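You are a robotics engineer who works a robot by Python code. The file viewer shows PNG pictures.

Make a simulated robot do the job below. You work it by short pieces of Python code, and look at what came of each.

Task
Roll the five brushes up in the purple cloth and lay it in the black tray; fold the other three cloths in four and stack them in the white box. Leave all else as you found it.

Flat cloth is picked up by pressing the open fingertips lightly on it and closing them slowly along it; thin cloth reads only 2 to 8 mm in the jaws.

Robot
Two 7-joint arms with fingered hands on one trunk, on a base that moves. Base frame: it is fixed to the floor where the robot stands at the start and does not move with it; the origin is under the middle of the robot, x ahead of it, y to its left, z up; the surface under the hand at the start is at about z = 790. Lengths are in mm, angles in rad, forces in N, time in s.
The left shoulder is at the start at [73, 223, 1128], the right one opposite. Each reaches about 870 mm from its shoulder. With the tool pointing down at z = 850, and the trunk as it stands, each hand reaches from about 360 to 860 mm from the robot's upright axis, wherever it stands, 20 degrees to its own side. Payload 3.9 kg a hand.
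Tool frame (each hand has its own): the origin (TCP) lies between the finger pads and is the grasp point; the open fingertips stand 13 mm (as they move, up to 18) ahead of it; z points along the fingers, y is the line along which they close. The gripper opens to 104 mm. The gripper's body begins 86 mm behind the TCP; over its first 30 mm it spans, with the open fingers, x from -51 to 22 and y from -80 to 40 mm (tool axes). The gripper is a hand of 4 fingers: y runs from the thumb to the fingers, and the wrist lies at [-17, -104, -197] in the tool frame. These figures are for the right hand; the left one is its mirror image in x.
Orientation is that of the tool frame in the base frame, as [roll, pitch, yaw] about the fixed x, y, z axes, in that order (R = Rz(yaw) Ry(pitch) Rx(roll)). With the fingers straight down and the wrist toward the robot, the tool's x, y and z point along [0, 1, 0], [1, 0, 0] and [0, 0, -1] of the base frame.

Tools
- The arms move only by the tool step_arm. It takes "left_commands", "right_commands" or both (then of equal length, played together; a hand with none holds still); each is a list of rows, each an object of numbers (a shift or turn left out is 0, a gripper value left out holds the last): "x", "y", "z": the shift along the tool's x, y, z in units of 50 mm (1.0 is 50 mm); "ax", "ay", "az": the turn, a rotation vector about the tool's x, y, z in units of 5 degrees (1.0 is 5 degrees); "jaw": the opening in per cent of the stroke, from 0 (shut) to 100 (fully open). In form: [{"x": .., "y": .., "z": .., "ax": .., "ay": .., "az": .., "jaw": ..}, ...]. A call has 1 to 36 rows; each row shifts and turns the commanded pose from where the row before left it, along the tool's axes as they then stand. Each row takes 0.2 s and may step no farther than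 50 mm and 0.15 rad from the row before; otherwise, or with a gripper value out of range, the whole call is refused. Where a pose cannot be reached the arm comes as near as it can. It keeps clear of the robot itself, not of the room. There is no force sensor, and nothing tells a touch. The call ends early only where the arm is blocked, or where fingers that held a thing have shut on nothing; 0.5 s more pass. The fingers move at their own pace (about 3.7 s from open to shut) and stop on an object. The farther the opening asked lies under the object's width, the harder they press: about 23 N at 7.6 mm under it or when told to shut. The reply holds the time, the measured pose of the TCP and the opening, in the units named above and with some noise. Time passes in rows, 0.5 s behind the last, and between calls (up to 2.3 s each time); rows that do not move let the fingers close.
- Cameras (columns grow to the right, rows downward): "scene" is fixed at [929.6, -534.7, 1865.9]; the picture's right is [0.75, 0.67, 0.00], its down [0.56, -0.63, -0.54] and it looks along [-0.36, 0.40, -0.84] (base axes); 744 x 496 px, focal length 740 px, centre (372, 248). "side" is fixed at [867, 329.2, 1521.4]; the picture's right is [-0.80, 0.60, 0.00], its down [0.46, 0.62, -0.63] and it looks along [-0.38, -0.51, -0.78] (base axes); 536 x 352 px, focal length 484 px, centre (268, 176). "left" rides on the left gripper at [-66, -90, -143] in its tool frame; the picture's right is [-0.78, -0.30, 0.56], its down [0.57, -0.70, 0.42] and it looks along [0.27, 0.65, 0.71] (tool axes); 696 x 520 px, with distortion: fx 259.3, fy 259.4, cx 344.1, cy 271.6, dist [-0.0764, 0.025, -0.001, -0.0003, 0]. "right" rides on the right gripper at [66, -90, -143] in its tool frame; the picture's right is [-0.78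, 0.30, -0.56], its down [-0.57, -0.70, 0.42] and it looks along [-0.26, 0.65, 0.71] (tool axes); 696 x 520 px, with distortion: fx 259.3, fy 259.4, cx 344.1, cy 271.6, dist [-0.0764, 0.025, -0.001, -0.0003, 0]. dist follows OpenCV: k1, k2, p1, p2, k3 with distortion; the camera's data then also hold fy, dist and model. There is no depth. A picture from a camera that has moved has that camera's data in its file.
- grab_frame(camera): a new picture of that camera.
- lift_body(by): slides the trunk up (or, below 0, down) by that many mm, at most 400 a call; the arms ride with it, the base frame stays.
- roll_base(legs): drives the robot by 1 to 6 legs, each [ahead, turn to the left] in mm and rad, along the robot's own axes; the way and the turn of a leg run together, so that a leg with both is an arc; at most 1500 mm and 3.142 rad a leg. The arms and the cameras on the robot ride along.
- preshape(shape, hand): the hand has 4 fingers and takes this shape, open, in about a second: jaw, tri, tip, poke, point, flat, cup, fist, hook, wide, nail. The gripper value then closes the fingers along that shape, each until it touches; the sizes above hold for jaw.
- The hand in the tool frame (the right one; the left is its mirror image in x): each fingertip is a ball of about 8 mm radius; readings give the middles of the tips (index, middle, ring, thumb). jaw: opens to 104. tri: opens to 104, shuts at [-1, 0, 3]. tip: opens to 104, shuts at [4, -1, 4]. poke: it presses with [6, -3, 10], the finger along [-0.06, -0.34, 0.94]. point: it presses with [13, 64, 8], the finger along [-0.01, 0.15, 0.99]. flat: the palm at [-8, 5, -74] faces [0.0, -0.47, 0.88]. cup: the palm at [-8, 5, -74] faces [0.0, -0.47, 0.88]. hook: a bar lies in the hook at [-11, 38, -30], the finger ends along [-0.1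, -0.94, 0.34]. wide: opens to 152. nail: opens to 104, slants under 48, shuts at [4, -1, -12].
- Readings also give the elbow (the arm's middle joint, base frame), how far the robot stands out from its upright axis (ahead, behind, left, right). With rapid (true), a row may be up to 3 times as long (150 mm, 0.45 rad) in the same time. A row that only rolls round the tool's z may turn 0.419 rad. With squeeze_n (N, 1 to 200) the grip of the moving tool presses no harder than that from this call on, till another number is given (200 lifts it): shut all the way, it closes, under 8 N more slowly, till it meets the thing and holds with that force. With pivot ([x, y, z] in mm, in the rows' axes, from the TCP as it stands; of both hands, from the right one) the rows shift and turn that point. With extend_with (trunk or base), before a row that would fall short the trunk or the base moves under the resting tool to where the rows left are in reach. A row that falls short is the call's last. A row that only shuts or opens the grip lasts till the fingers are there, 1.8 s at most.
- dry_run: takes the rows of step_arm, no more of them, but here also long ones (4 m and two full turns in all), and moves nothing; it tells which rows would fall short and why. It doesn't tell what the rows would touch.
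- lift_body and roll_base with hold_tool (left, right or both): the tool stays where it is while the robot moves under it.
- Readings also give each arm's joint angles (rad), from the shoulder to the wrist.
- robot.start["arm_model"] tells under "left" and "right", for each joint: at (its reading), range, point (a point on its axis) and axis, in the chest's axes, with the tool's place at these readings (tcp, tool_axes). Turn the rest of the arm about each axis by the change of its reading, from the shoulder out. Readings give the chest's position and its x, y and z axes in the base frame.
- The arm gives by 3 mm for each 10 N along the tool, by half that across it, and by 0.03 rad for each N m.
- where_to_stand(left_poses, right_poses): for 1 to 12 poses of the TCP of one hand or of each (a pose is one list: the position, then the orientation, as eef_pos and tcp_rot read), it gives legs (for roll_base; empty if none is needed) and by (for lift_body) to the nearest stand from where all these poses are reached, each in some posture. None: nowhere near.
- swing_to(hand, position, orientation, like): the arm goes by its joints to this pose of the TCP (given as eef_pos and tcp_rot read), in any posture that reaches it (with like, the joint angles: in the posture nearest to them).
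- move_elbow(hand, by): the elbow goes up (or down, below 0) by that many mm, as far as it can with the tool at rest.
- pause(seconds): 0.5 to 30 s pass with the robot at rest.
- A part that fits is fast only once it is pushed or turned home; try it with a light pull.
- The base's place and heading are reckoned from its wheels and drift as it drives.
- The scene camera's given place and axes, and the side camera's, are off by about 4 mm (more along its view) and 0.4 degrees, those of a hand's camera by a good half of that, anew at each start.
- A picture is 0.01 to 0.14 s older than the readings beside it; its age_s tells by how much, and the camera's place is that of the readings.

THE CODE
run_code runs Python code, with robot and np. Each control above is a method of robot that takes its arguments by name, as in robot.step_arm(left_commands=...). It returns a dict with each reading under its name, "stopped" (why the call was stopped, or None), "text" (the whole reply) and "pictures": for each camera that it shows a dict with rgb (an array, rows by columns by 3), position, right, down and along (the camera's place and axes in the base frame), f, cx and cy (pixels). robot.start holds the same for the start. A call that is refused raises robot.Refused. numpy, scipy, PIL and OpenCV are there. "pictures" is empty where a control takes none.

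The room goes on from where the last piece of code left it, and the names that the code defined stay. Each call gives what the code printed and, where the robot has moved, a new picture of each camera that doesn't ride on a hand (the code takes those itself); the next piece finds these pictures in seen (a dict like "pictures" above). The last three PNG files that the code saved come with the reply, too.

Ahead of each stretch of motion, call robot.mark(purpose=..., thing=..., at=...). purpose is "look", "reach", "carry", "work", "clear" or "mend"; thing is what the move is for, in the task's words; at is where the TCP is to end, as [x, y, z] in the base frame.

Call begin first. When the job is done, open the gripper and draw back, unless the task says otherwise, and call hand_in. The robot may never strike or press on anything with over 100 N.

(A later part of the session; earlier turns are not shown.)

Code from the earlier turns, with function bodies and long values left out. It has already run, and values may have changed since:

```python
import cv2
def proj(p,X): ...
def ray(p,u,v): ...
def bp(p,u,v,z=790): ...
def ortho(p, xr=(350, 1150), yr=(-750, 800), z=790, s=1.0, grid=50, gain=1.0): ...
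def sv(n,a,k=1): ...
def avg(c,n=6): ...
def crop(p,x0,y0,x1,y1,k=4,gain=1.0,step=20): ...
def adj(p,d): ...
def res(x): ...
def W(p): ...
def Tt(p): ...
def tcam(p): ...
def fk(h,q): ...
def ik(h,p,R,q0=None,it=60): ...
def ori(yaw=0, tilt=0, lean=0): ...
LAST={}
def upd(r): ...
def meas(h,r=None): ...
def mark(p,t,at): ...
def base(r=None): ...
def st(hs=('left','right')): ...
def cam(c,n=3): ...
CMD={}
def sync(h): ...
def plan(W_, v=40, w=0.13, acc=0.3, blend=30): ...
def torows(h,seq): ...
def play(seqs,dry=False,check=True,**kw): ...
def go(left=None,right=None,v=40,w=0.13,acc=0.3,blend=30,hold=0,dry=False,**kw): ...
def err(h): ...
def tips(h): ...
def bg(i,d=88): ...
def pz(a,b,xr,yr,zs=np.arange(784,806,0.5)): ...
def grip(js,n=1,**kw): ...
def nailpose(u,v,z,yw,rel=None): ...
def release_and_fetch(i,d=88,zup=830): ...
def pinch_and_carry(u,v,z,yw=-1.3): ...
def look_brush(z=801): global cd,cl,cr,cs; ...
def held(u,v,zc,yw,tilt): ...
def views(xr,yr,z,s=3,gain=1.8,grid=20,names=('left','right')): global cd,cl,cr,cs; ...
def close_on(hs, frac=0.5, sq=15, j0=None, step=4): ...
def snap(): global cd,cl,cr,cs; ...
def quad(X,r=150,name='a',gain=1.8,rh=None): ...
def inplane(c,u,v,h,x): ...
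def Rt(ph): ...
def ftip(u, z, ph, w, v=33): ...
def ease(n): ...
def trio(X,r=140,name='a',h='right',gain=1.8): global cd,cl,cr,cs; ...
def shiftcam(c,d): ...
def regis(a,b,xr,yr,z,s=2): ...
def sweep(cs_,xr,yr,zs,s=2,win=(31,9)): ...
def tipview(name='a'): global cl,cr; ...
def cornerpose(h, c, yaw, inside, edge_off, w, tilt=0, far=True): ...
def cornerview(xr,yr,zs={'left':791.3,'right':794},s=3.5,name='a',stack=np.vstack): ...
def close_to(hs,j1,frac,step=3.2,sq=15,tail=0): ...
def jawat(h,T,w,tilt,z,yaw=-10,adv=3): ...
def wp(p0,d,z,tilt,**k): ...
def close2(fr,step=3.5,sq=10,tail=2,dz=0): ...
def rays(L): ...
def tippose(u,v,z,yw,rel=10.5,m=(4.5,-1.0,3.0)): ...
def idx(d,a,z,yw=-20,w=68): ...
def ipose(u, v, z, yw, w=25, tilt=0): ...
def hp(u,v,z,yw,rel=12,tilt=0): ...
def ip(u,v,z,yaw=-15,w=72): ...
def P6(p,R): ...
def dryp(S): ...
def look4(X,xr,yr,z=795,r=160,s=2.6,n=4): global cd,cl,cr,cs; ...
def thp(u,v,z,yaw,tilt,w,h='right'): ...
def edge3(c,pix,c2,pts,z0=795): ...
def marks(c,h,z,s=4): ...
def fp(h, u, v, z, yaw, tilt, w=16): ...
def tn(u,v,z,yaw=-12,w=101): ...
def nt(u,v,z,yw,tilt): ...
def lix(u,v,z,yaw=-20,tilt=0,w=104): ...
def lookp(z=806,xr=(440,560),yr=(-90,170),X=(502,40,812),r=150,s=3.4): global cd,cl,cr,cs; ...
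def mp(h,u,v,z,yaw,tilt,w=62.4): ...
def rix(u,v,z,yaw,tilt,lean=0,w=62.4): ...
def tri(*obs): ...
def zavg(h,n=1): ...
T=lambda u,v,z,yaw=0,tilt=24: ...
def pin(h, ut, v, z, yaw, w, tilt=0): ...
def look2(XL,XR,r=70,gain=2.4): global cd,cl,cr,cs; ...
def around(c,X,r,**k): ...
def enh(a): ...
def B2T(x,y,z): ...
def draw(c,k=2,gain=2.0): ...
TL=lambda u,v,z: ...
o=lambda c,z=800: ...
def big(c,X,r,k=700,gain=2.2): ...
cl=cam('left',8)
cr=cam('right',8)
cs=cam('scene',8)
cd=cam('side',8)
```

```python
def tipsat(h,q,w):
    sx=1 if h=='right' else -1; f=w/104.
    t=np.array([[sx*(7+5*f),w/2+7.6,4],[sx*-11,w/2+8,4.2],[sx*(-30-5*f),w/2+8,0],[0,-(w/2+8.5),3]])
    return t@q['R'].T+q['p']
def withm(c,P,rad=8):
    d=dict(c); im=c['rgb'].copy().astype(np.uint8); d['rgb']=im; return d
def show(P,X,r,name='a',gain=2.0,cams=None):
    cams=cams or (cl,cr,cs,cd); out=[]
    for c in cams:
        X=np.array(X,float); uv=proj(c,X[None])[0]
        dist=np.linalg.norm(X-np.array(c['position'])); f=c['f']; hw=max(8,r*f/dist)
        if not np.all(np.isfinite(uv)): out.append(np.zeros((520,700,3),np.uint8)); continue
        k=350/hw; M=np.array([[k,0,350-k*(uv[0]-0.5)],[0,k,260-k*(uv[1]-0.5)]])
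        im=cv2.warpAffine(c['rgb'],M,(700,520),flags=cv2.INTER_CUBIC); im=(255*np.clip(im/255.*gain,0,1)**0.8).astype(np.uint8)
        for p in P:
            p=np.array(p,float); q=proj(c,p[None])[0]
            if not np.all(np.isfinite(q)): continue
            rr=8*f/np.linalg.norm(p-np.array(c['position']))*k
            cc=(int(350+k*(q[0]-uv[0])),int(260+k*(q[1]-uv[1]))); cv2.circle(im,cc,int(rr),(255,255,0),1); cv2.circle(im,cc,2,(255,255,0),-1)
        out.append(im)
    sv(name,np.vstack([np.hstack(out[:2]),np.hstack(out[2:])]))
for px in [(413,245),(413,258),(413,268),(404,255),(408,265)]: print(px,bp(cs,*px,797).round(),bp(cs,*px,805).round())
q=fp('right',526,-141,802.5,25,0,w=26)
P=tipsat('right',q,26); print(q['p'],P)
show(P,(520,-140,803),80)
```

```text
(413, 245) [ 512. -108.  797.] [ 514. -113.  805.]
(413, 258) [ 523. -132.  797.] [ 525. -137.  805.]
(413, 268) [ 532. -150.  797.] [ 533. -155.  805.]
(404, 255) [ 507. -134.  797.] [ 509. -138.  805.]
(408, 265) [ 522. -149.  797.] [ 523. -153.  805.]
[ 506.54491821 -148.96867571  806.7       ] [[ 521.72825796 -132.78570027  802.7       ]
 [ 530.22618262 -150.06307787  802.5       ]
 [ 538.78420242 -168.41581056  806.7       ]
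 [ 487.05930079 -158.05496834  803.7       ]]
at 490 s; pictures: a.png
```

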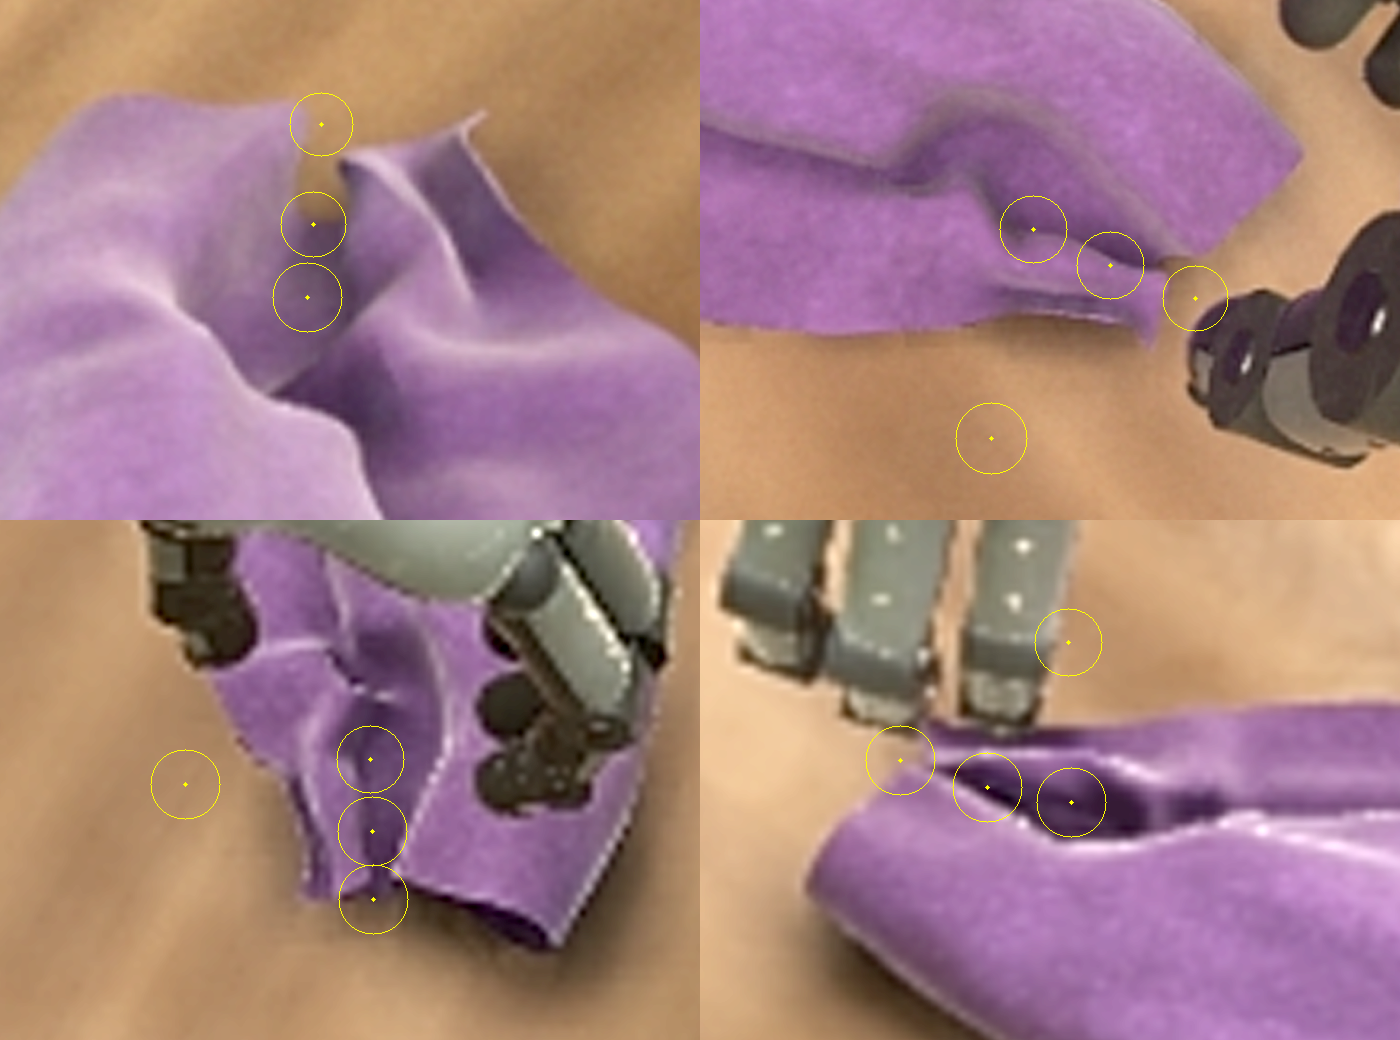

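```python
q=fp('right',525,-140,802.5,25,2.5,w=26)
mark('mend','purple cloth',q['p'])
q1=dict(p=q['p']+[-3,-1,35],R=q['R'],jaw=25,r=15)
go(right=[q1,dict(p=q['p']+[0,0,8],R=q['R'],r=3,v=18),dict(p=q['p'],R=q['R'],v=5)],v=30)
print(zavg('right'),tips('right'))
close2({'right':0.5},step=3.3,sq=12,tail=2,dz=0.5)
st(); print(zavg('right'))
cl=cam('left',4); cr=cam('right',4); cs=cam('scene',4); cd=cam('side',4)
show([],(520,-140,803),80)
```

```text
[1.00579746 0.0671466  1.1200046 ] [[ 522.00225735 -130.57063277  803.85186521]
 [ 530.60836523 -149.50722358  803.83099424]
 [ 538.53616648 -167.63622851  808.09821202]
 [ 487.3435593  -156.42613858  802.82840617]]
left [512.1 138.5 858.9] rot [  0.1  -7.8 -20. ] w 90.6 jaw q [-0.18  0.88 -0.72  2.28 -0.02 -0.87  0.75]
right [ 516.8 -142.5  807.7] rot [-0.2 -2.3 24.7] w 0.0 jaw q [-0.07  0.87 -0.83  2.14  0.04 -0.85  0.74]
t 494.3 base [ 9.8361e+01 -1.2601e+01  1.9000e-02] chest z 1258.6 stopped None
[-0.37002557  0.02026031  1.4200046 ]
at 494 s; pictures: scene, side, a.png
```

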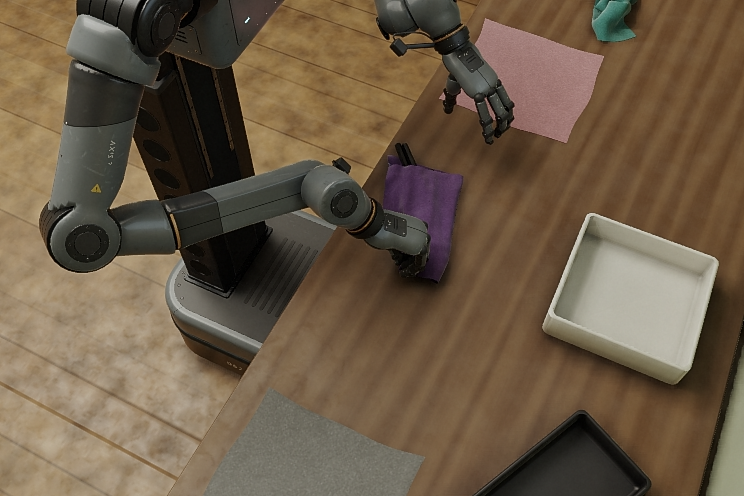

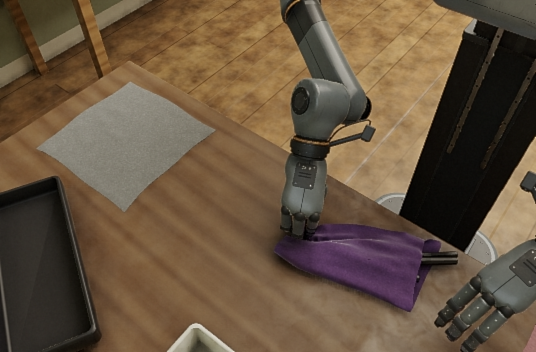

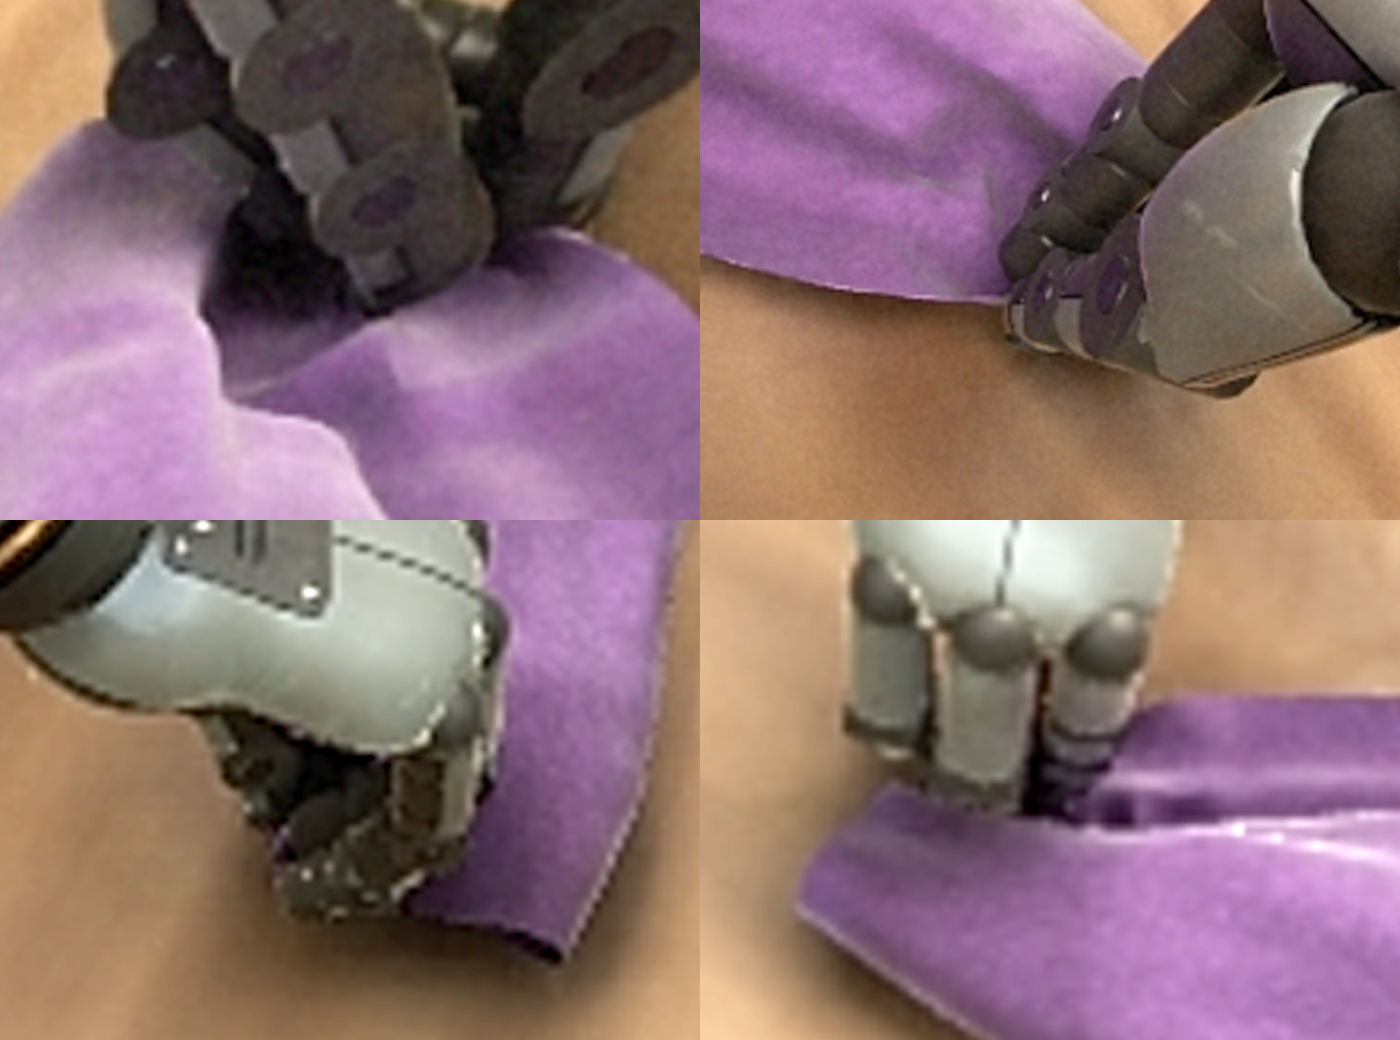

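```python
p0=CMD['right'][0].copy()
mark('mend','purple cloth',[560,-125,885])
go(right=[dict(p=p0+[2,2,30],r=15,v=15),dict(p=[560,-125,885],R=ori(20,2))],v=22)
st()
cl=cam('left',4); cr=cam('right',4); cs=cam('scene',4); cd=cam('side',4)
show([],(500,-50,830),170)
```

```text
left [512.3 138.4 858.9] rot [  0.1  -7.8 -20. ] w 90.6 jaw q [-0.18  0.88 -0.72  2.28 -0.02 -0.87  0.75]
right [ 560.4 -125.2  885.7] rot [-0.1 -2.2 19.9] w 0.0 jaw q [ 0.1   0.84 -0.78  2.24  0.18 -1.11  0.78]
t 496.0 base [ 9.8361e+01 -1.2601e+01  1.9000e-02] chest z 1258.9 stopped None
at 497 s; pictures: scene, side, a.png
```

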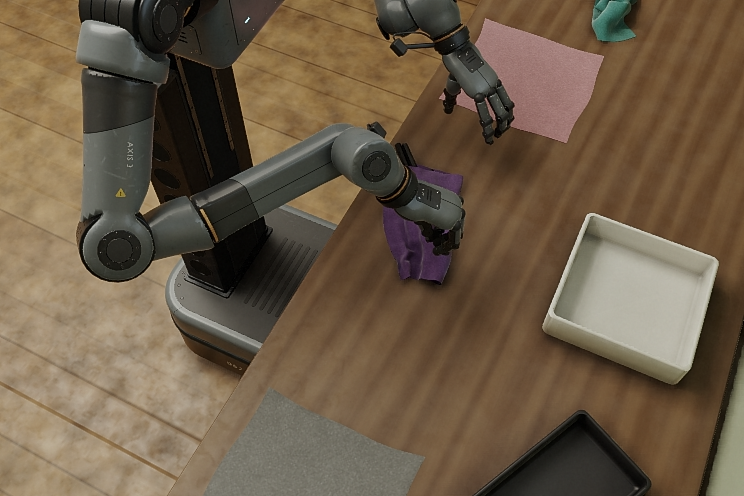

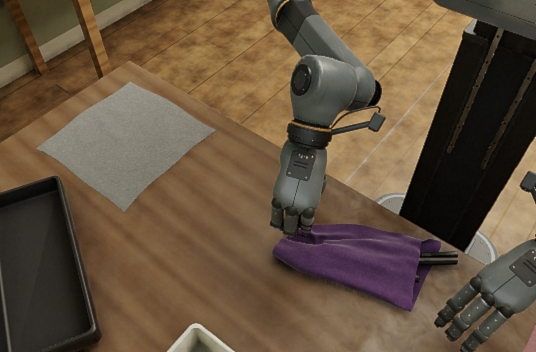

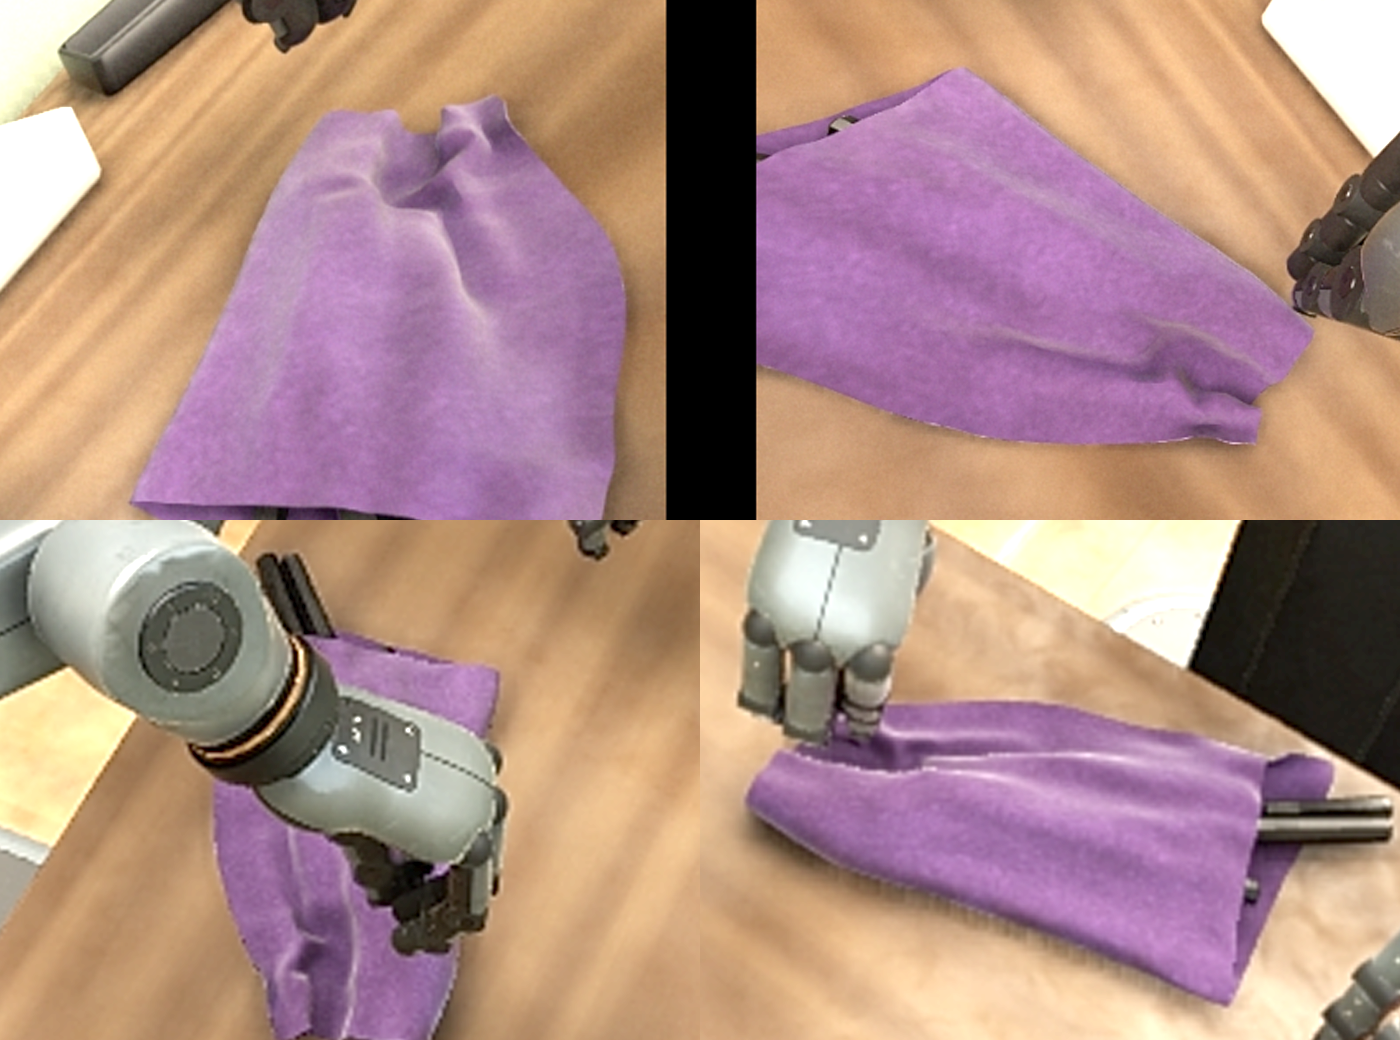

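```python
print(LAST['right_fingertips'],LAST['right_shape']); print(LAST['left_fingertips'])
print(LAST['text'][:1500])
show([],meas('right')[0]+[0,0,20],70)
```

```text
[[6.9, 3.8, 4.6], [-10.9, 4.8, 4.5], [-29.7, 4.0, -0.2], [-0.7, -5.2, 3.7]] jaw
[[-11.7, 54.6, 4.8], [10.6, 53.2, 4.2], [34.6, 53.9, 0.0], [-0.2, -54.8, 3.0]]
t: 496.0
left_eef_pos: [457.6, 268.7, 858.9]
left_tcp_rot: [3.005, -0.002, 1.489]
left_grip_width: 90.6
left_shape: jaw
left_fingertips: [[-11.7, 54.6, 4.8], [10.6, 53.2, 4.2], [34.6, 53.9, 0.0], [-0.2, -54.8, 3.0]]
left_joint angles: [-0.176, 0.88, -0.721, 2.283, -0.021, -0.866, 0.747]
left_elbow: [14.1, 441.1, 1060.0]
right_eef_pos: [573.6, 27.1, 885.7]
right_tcp_rot: [3.103, 0.002, 2.185]
right_grip_width: 0.0
right_shape: jaw
right_fingertips: [[6.9, 3.8, 4.6], [-10.9, 4.8, 4.5], [-29.7, 4.0, -0.2], [-0.7, -5.2, 3.7]]
right_joint angles: [0.105, 0.841, -0.778, 2.241, 0.18, -1.114, 0.78]
right_elbow: [330.0, -359.0, 1054.0]
right joints allow a turn about the tool's z of: [1.571, -4.189]
trunk travel left (down, up): [-712.0, 228.0]
robot x, y, heading: [98.2, 13.8, 0.286]
stands out: [510.0, 240.0, 510.0, 500.0]
chest position: [94.8, 13.1, 1258.9]
chest axes: [[0.959, 0.2834, -0.0002], [-0.2834, 0.959, -0.0001], [0.0002, 0.0002, 1.0]]
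at 497 s; pictures: a.png
```

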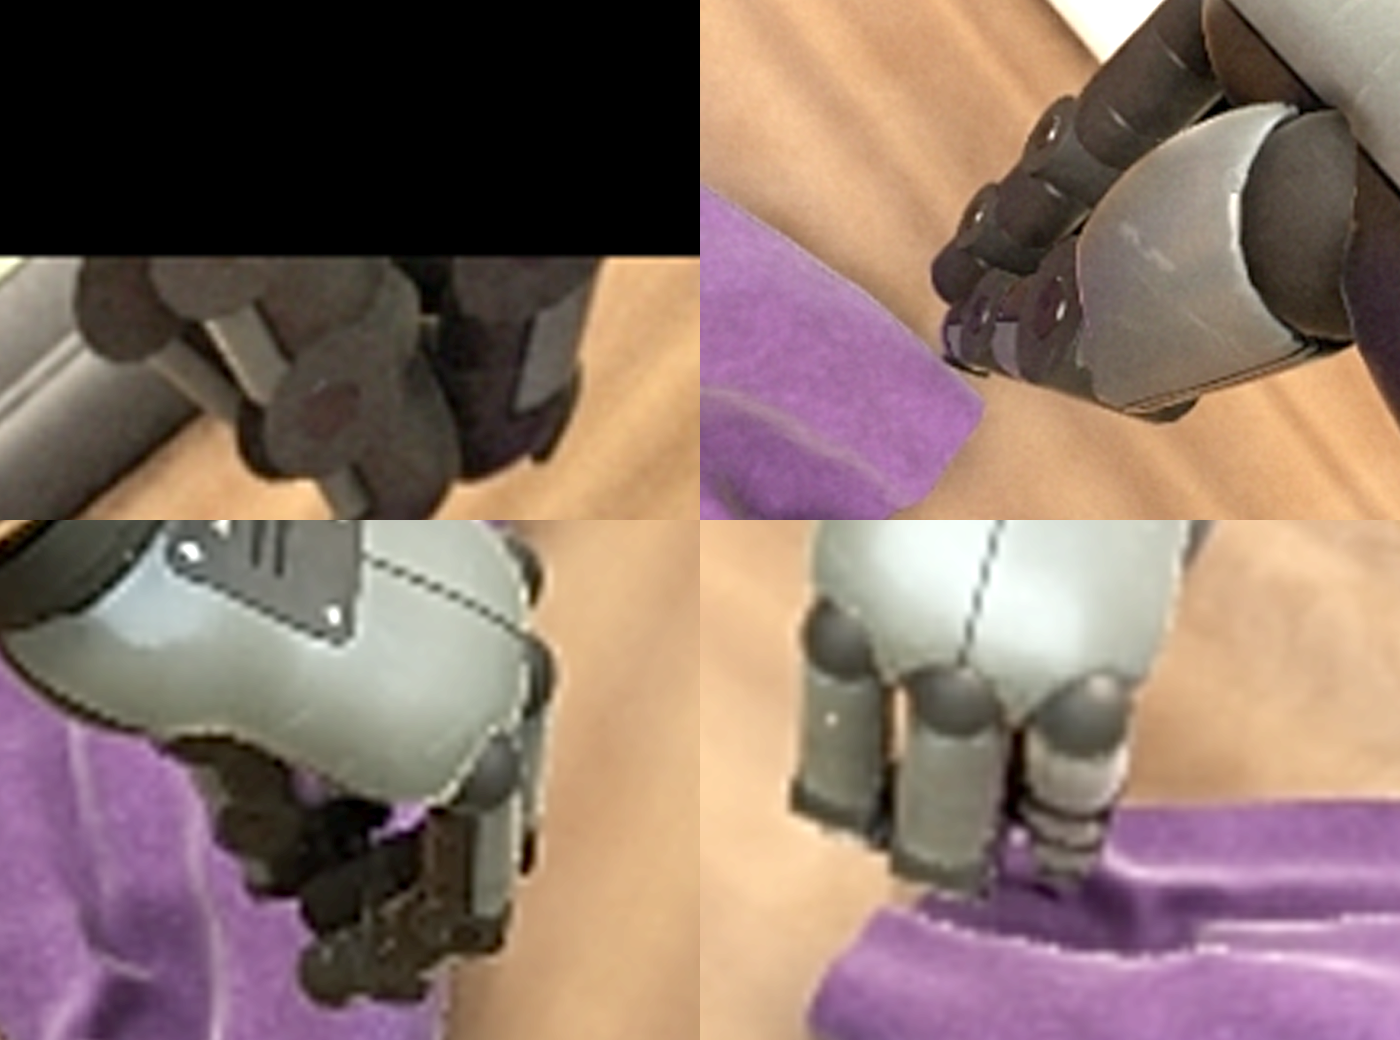

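```python
cl=cam('left',8); cr=cam('right',8); cs=cam('scene',8); cd=cam('side',8)
xr=(390,560); yr=(-190,40); s=3.05
o=lambda c,z:ortho(c,xr,yr,z,s,gain=2.6,grid=10)
sv('c',np.vstack([np.hstack([o(cl,794),o(cr,794)]),np.hstack([o(cl,808),o(cd,808)])]))
for h,yw in (('right',-61),('left',-61)):
    print(h); dryp({h:[(CMD[h][0]+[0,0,5],CMD[h][1]),(np.array([455,-72,850.]),ori(yw)),(np.array([455,-72,806.]),ori(yw))]})
```

```text
right
every row is in reach
left
every row is in reach
at 502 s; pictures: scene, side, c.png
```

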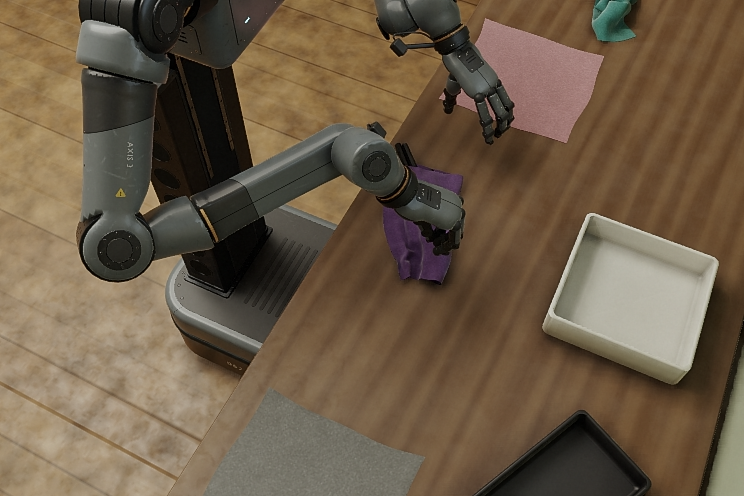

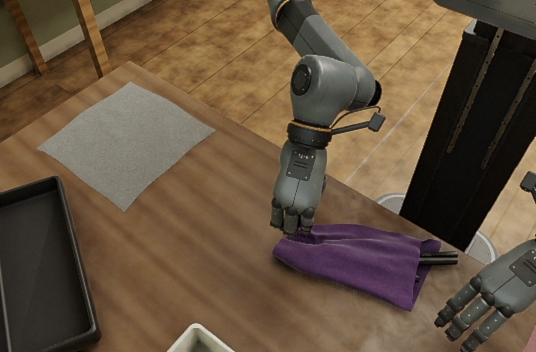

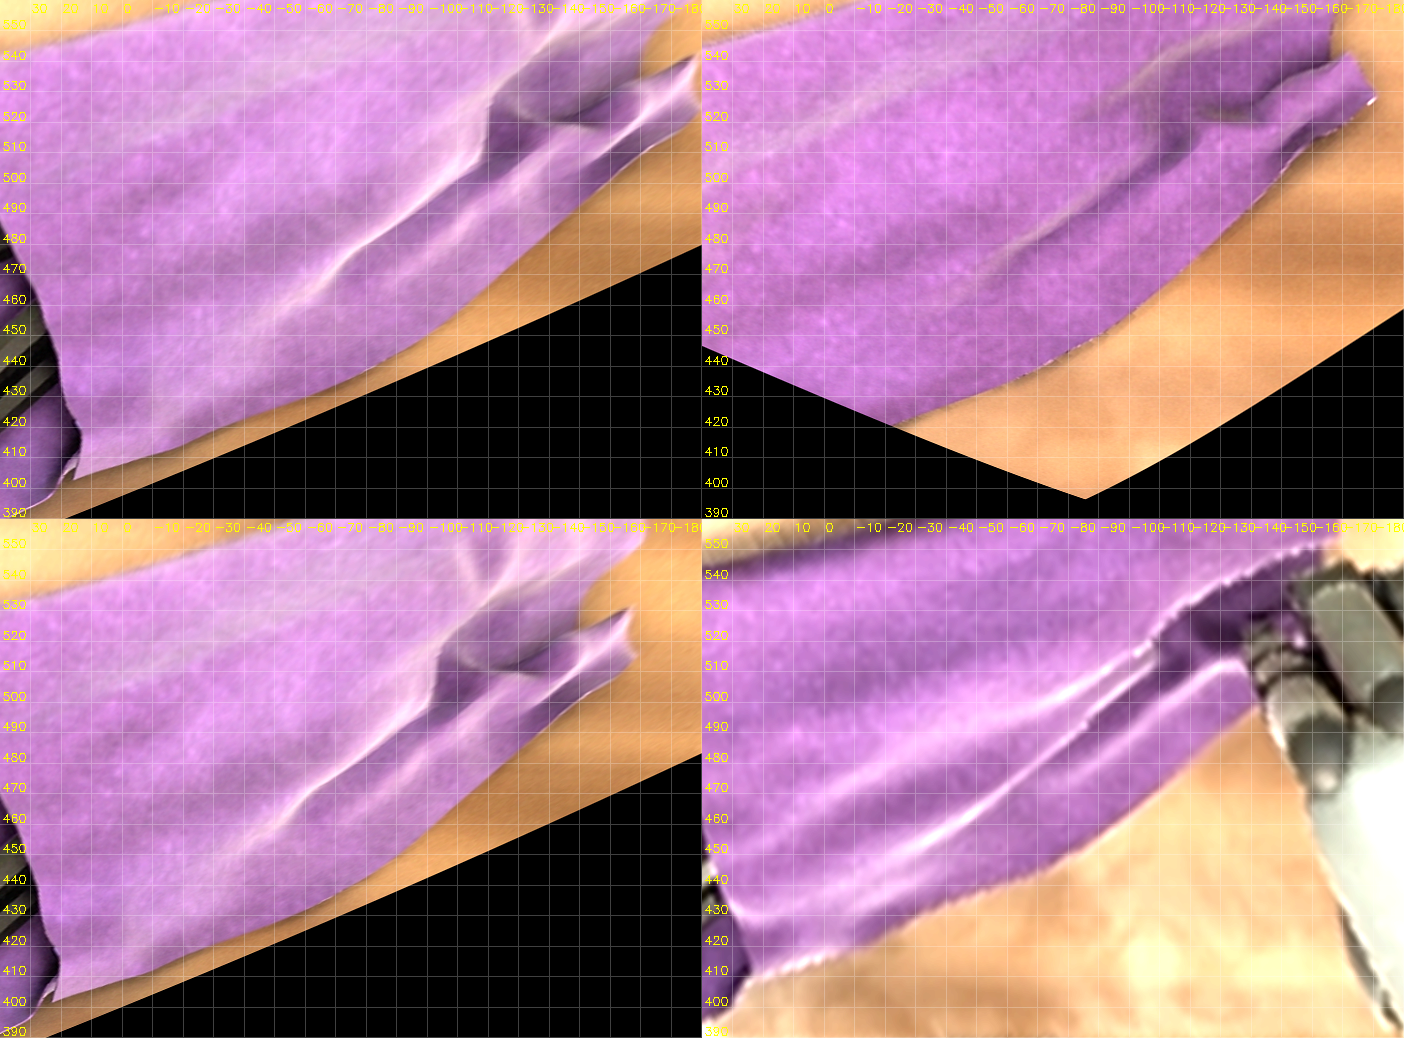

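```python
Rq=ori(-60,1.0); pq=np.array([456,-73,805.5])
mark('mend','purple cloth',pq)
go(right=[dict(p=pq+[0,0,50],R=ori(-56,1),jaw=48,r=20),dict(p=pq+[0,0,8],R=Rq,r=3,v=18),dict(p=pq,R=Rq,v=5)],v=35)
print(zavg('right'),tips('right')); st()
cl=cam('left',4); cr=cam('right',4); cs=cam('scene',4); cd=cam('side',4)
show([],pq,80)
```

```text
[ 0.91645229 -0.05727632  0.5       ] [[ 482.54243646  -96.73857393  802.80546108]
 [ 463.39338985 -106.76228062  802.44585239]
 [ 445.14366741 -117.56860078  805.71098261]
 [ 440.3253397   -43.58962104  801.60315165]]
left [512.1 138.5 859. ] rot [  0.1  -7.8 -20.1] w 90.6 jaw q [-0.18  0.88 -0.72  2.28 -0.02 -0.87  0.75]
right [456.9 -73.1 806. ] rot [  0.1  -1.2 -60.3] w 50.4 jaw q [-0.13  0.07 -0.95  1.78 -0.7  -1.88  1.86]
t 505.2 base [ 9.8361e+01 -1.2601e+01  1.9000e-02] chest z 1258.9 stopped None
at 505 s; pictures: scene, side, a.png
```

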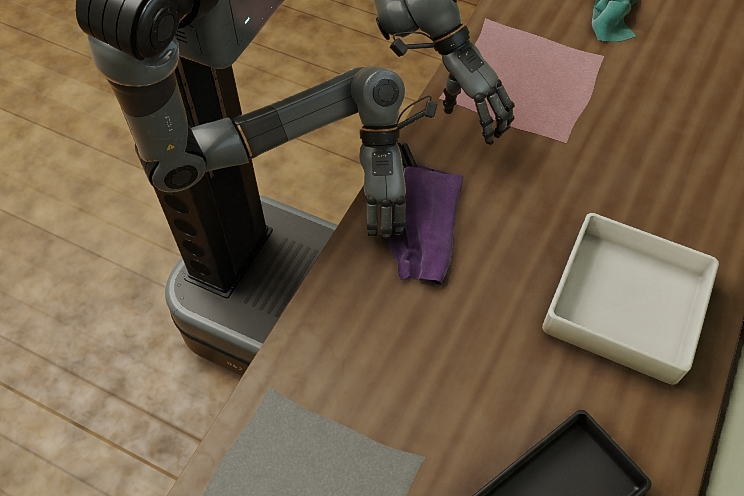

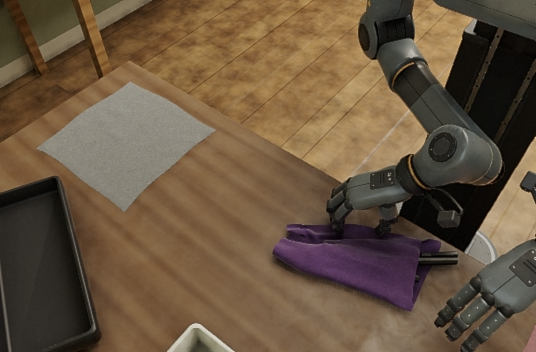

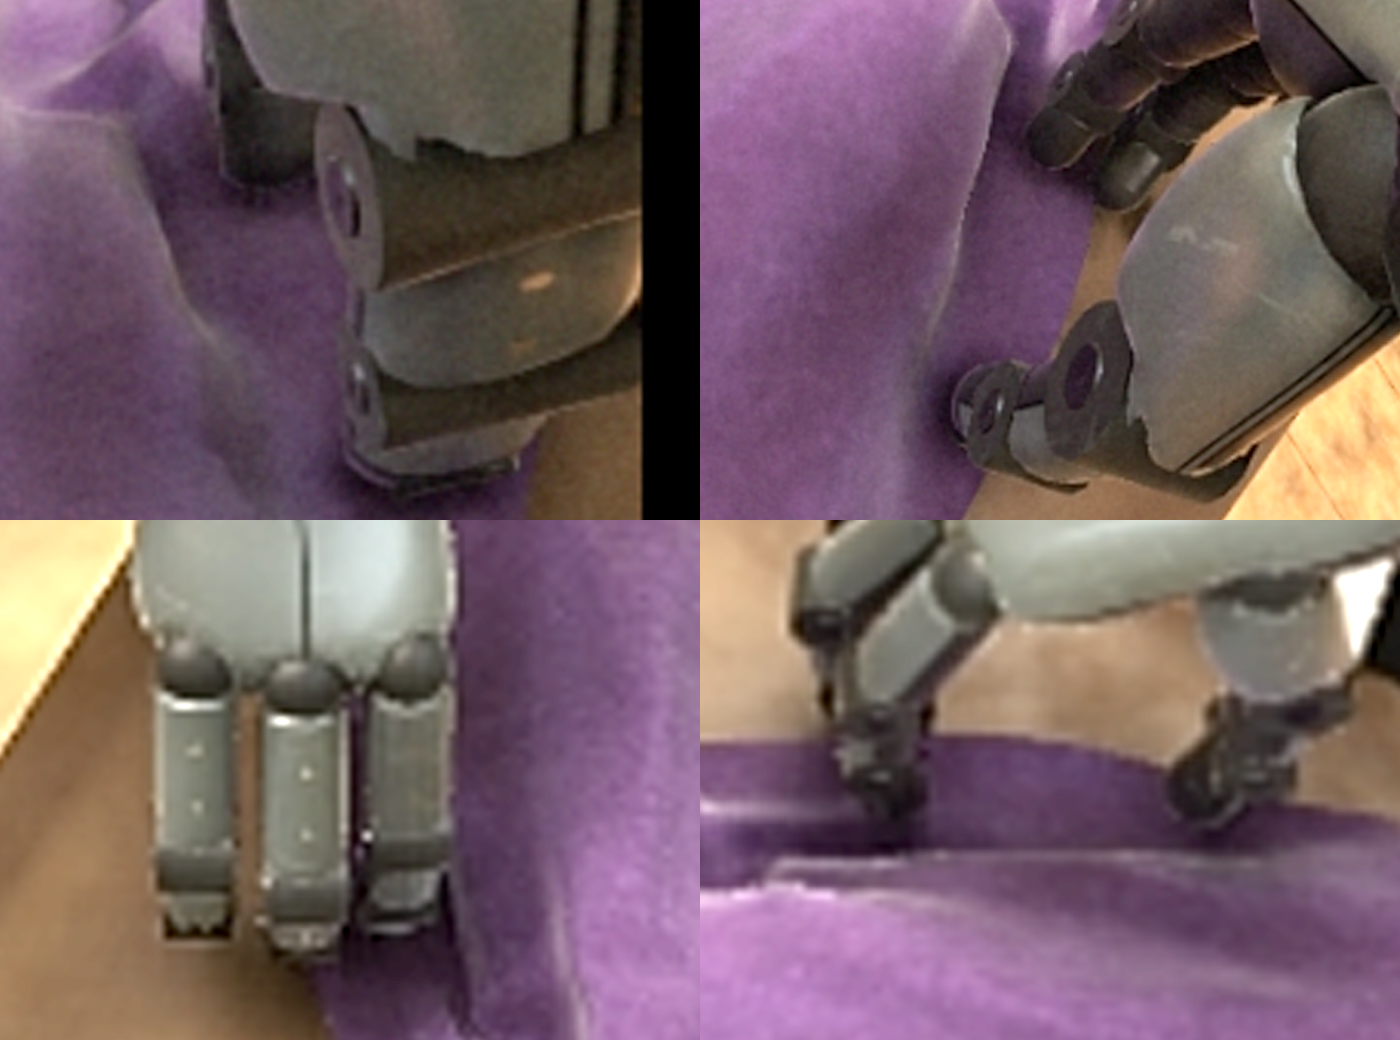

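```python
pq=np.array([458.5,-71.5,802.3]); Rq=ori(-60,0.3)
go(right=[dict(p=pq,R=Rq)],v=5)
e=zavg('right'); print(e,tips('right'))
if e[2]<1.7:
    pq=pq-[0,0,2]; go(right=[dict(p=pq,R=Rq)],v=5); e=zavg('right'); print(e,tips('right'))
if e[2]>=1.7:
    close2({'right':0},step=3.3,sq=12,tail=2,dz=0.5)
st(); print(zavg('right'))
cl=cam('left',4); cr=cam('right',4); cs=cam('scene',4); cd=cam('side',4)
show([],pq,80)
```

```text
[ 0.68040175 -0.10313297  3.5       ] [[ 484.8149157   -95.21605337  802.19421516]
 [ 465.6745178  -105.25503445  801.80175242]
 [ 447.45134534 -116.12010311  805.01986814]
 [ 441.91373176  -43.02853835  802.64331663]]
left [511.9 138.5 859.1] rot [  0.1  -7.8 -20.1] w 90.6 jaw q [-0.18  0.88 -0.72  2.28 -0.02 -0.87  0.75]
right [459.2 -71.4 804.7] rot [  0.3  -0.6 -60.2] w 6.6 jaw q [-0.13  0.07 -0.95  1.77 -0.69 -1.87  1.86]
t 510.9 base [ 9.8361e+01 -1.2601e+01  1.9000e-02] chest z 1258.8 stopped None
[0.73317636 0.08977851 1.9       ]
at 511 s; pictures: scene, side, a.png
```

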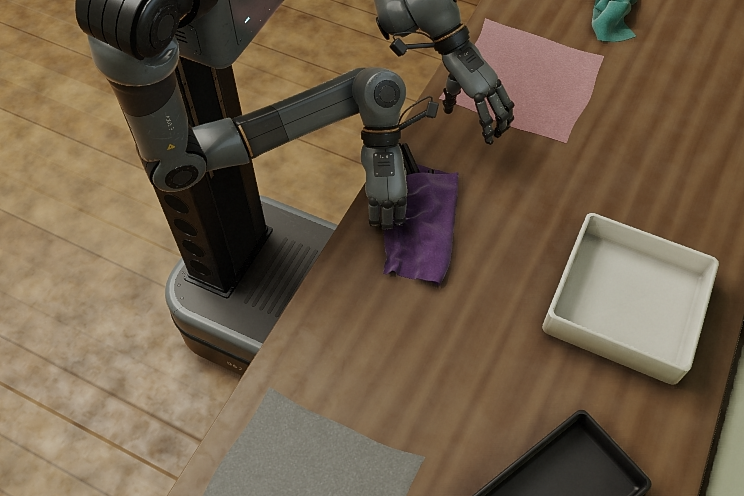

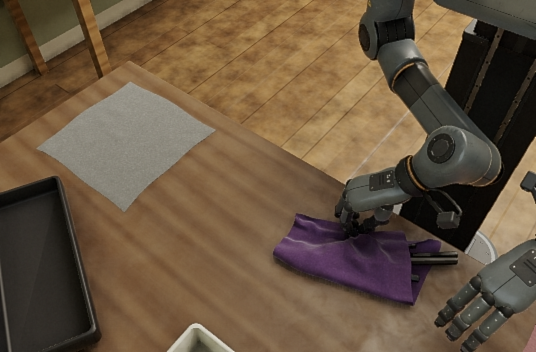

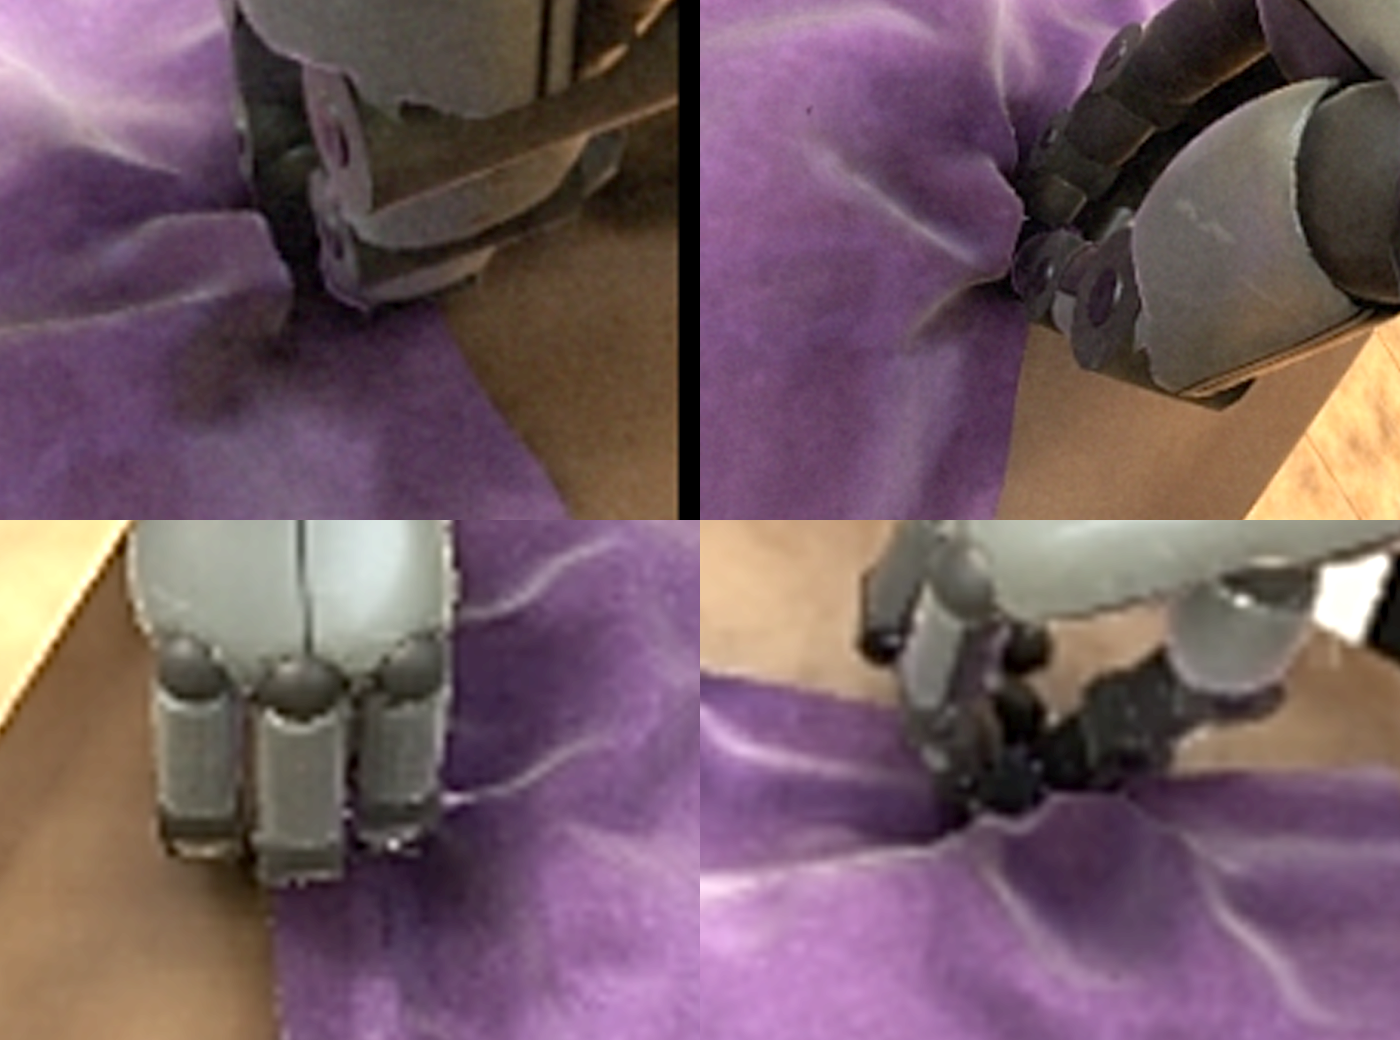

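```python
mark('mend','purple cloth',[565,-48,915])
go(right=[dict(p=[462,-71,835],r=15,v=14),dict(p=[495,-63,890],R=ori(-62),r=30),dict(p=[565,-48,915],R=ori(-63))],v=22)
st()
cl=cam('left',4); cr=cam('right',4); cs=cam('scene',4); cd=cam('side',4)
show([],(510,-45,830),190)
```

```text
DRY 11 rows: right hand would fall short: row 7, 8, 9, 10, 11 (row 7: the arm would meet the robot's body; short by 7.0 mm and 0.0 rad; another posture of the arm reaches the last pose; with extend_with the robot looks for a place from which the rows are in reach)
right fingertips at the last pose, as now bent (base frame): [[572.0, 100.0, 912.0], [556.0, 89.0, 913.0], [541.0, 77.0, 915.0], [556.0, 105.0, 915.0]]
Traceback (most recent call last):
  File "code168", line 2, in <module>
    go(right=[dict(p=[462,-71,835],r=15,v=14),dict(p=[495,-63,890],R=ori(-62),r=30),dict(p=[565,-48,915],R=ori(-63))],v=22)
    ~~^^^^^^^^^^^^^^^^^^^^^^^^^^^^^^^^^^^^^^^^^^^^^^^^^^^^^^^^^^^^^^^^^^^^^^^^^^^^^^^^^^^^^^^^^^^^^^^^^^^^^^^^^^^^^^^^^^^^^
  File "code11", line 67, in go
    return play(s,dry=dry,**kw)
  File "code11", line 55, in play
    raise RuntimeError('not in reach')
RuntimeError: not in reach
at 511 s; pictures: scene, side
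```

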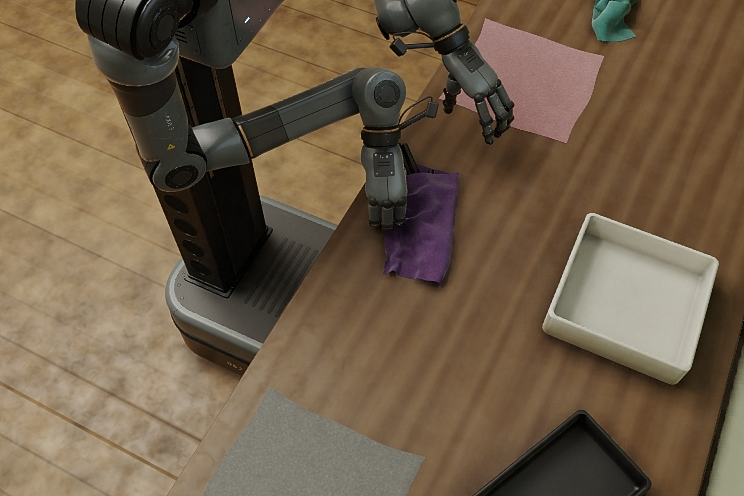

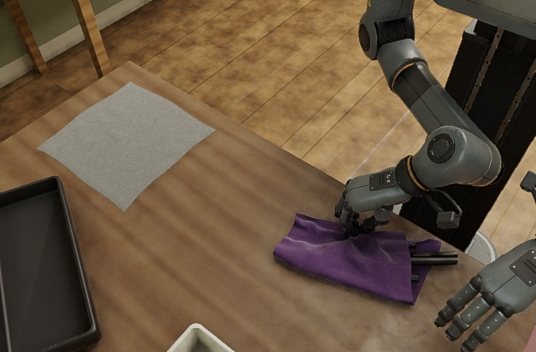

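```python
mark('mend','purple cloth',[565,-48,915])
pl=CMD['left'][0]
go(right=[dict(p=[462,-71,835],r=15,v=14),dict(p=[495,-63,890],R=ori(-60),r=30),dict(p=[565,-48,915],R=ori(-58))],
   left=[dict(p=pl+[0,25,2]),dict(p=pl+[0,65,5]),dict(p=pl+[0,90,8])],v=22)
st()
cl=cam('left',4); cr=cam('right',4); cs=cam('scene',4); cd=cam('side',4)
show([],(510,-45,830),190)
```

```text
DRY 11 rows: right hand would fall short: row 8, 9, 10, 11 (row 8: the arm would meet the robot's body; short by 5.0 mm and 0.0 rad; another posture of the arm reaches the last pose; with extend_with the robot looks for a place from which the rows are in reach)
left fingertips at the last pose, as now bent (base frame): [[486.0, 339.0, 871.0], [487.0, 362.0, 871.0], [490.0, 385.0, 875.0], [381.0, 360.0, 857.0]]
right fingertips at the last pose, as now bent (base frame): [[572.0, 101.0, 912.0], [557.0, 88.0, 913.0], [543.0, 76.0, 915.0], [556.0, 104.0, 915.0]]
Traceback (most recent call last):
  File "code169", line 3, in <module>
    go(right=[dict(p=[462,-71,835],r=15,v=14),dict(p=[495,-63,890],R=ori(-60),r=30),dict(p=[565,-48,915],R=ori(-58))],
    ~~^^^^^^^^^^^^^^^^^^^^^^^^^^^^^^^^^^^^^^^^^^^^^^^^^^^^^^^^^^^^^^^^^^^^^^^^^^^^^^^^^^^^^^^^^^^^^^^^^^^^^^^^^^^^^^^^
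  File "code11", line 67, in go
    return play(s,dry=dry,**kw)
  File "code11", line 55, in play
    raise RuntimeError('not in reach')
RuntimeError: not in reach
at 511 s; pictures: scene, side
```

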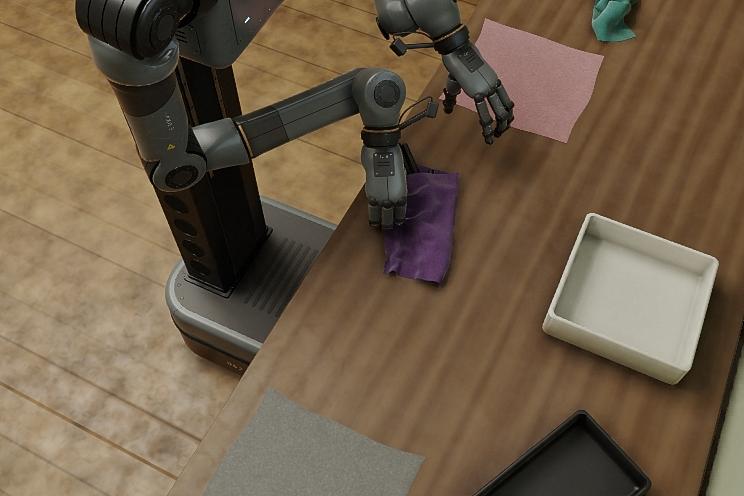

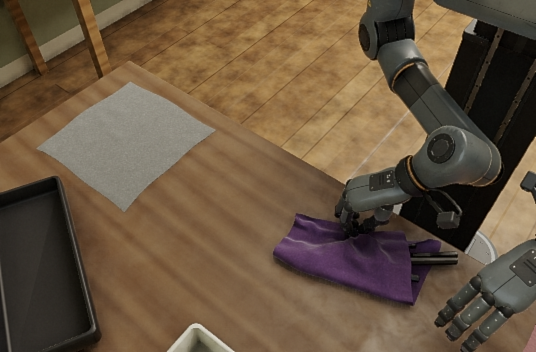

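```python
for yw,ti in ((-60,-12),(-60,-20),(-50,-12),(-50,-20)):
    print(yw,ti)
    go(right=[dict(p=[462,-71,835],r=15,v=14),dict(p=[495,-63,890],R=ori((yw-60)/2,ti*0.6),r=30),dict(p=[565,-48,915],R=ori(yw,ti)),dict(p=[640,-35,885]),dict(p=[700,-25,822])],v=22,dry=True)
```

```text
-60 -12
DRY 19 rows: right hand would fall short: row 8, 9, 10 (row 8: the arm would meet the robot's body; short by 18.0 mm and 0.017 rad; another posture of the arm reaches the last pose; with extend_with the robot looks for a place from which the rows are in reach)
right fingertips at the last pose, as now bent (base frame): [[695.0, 159.0, 818.0], [681.0, 146.0, 819.0], [666.0, 134.0, 821.0], [680.0, 162.0, 823.0]]
-60 -20
DRY 19 rows: right hand would fall short: row 7, 8, 9, 10 (row 7: the arm would meet the robot's body; short by 4.0 mm and 0.017 rad; another posture of the arm reaches the last pose; with extend_with the robot looks for a place from which the rows are in reach)
right fingertips at the last pose, as now bent (base frame): [[695.0, 159.0, 816.0], [680.0, 147.0, 818.0], [666.0, 134.0, 820.0], [681.0, 162.0, 824.0]]
-50 -12
DRY 19 rows: every row is in reach
-50 -20
DRY 19 rows: every row is in reach
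at 511 s; pictures: scene, side
```

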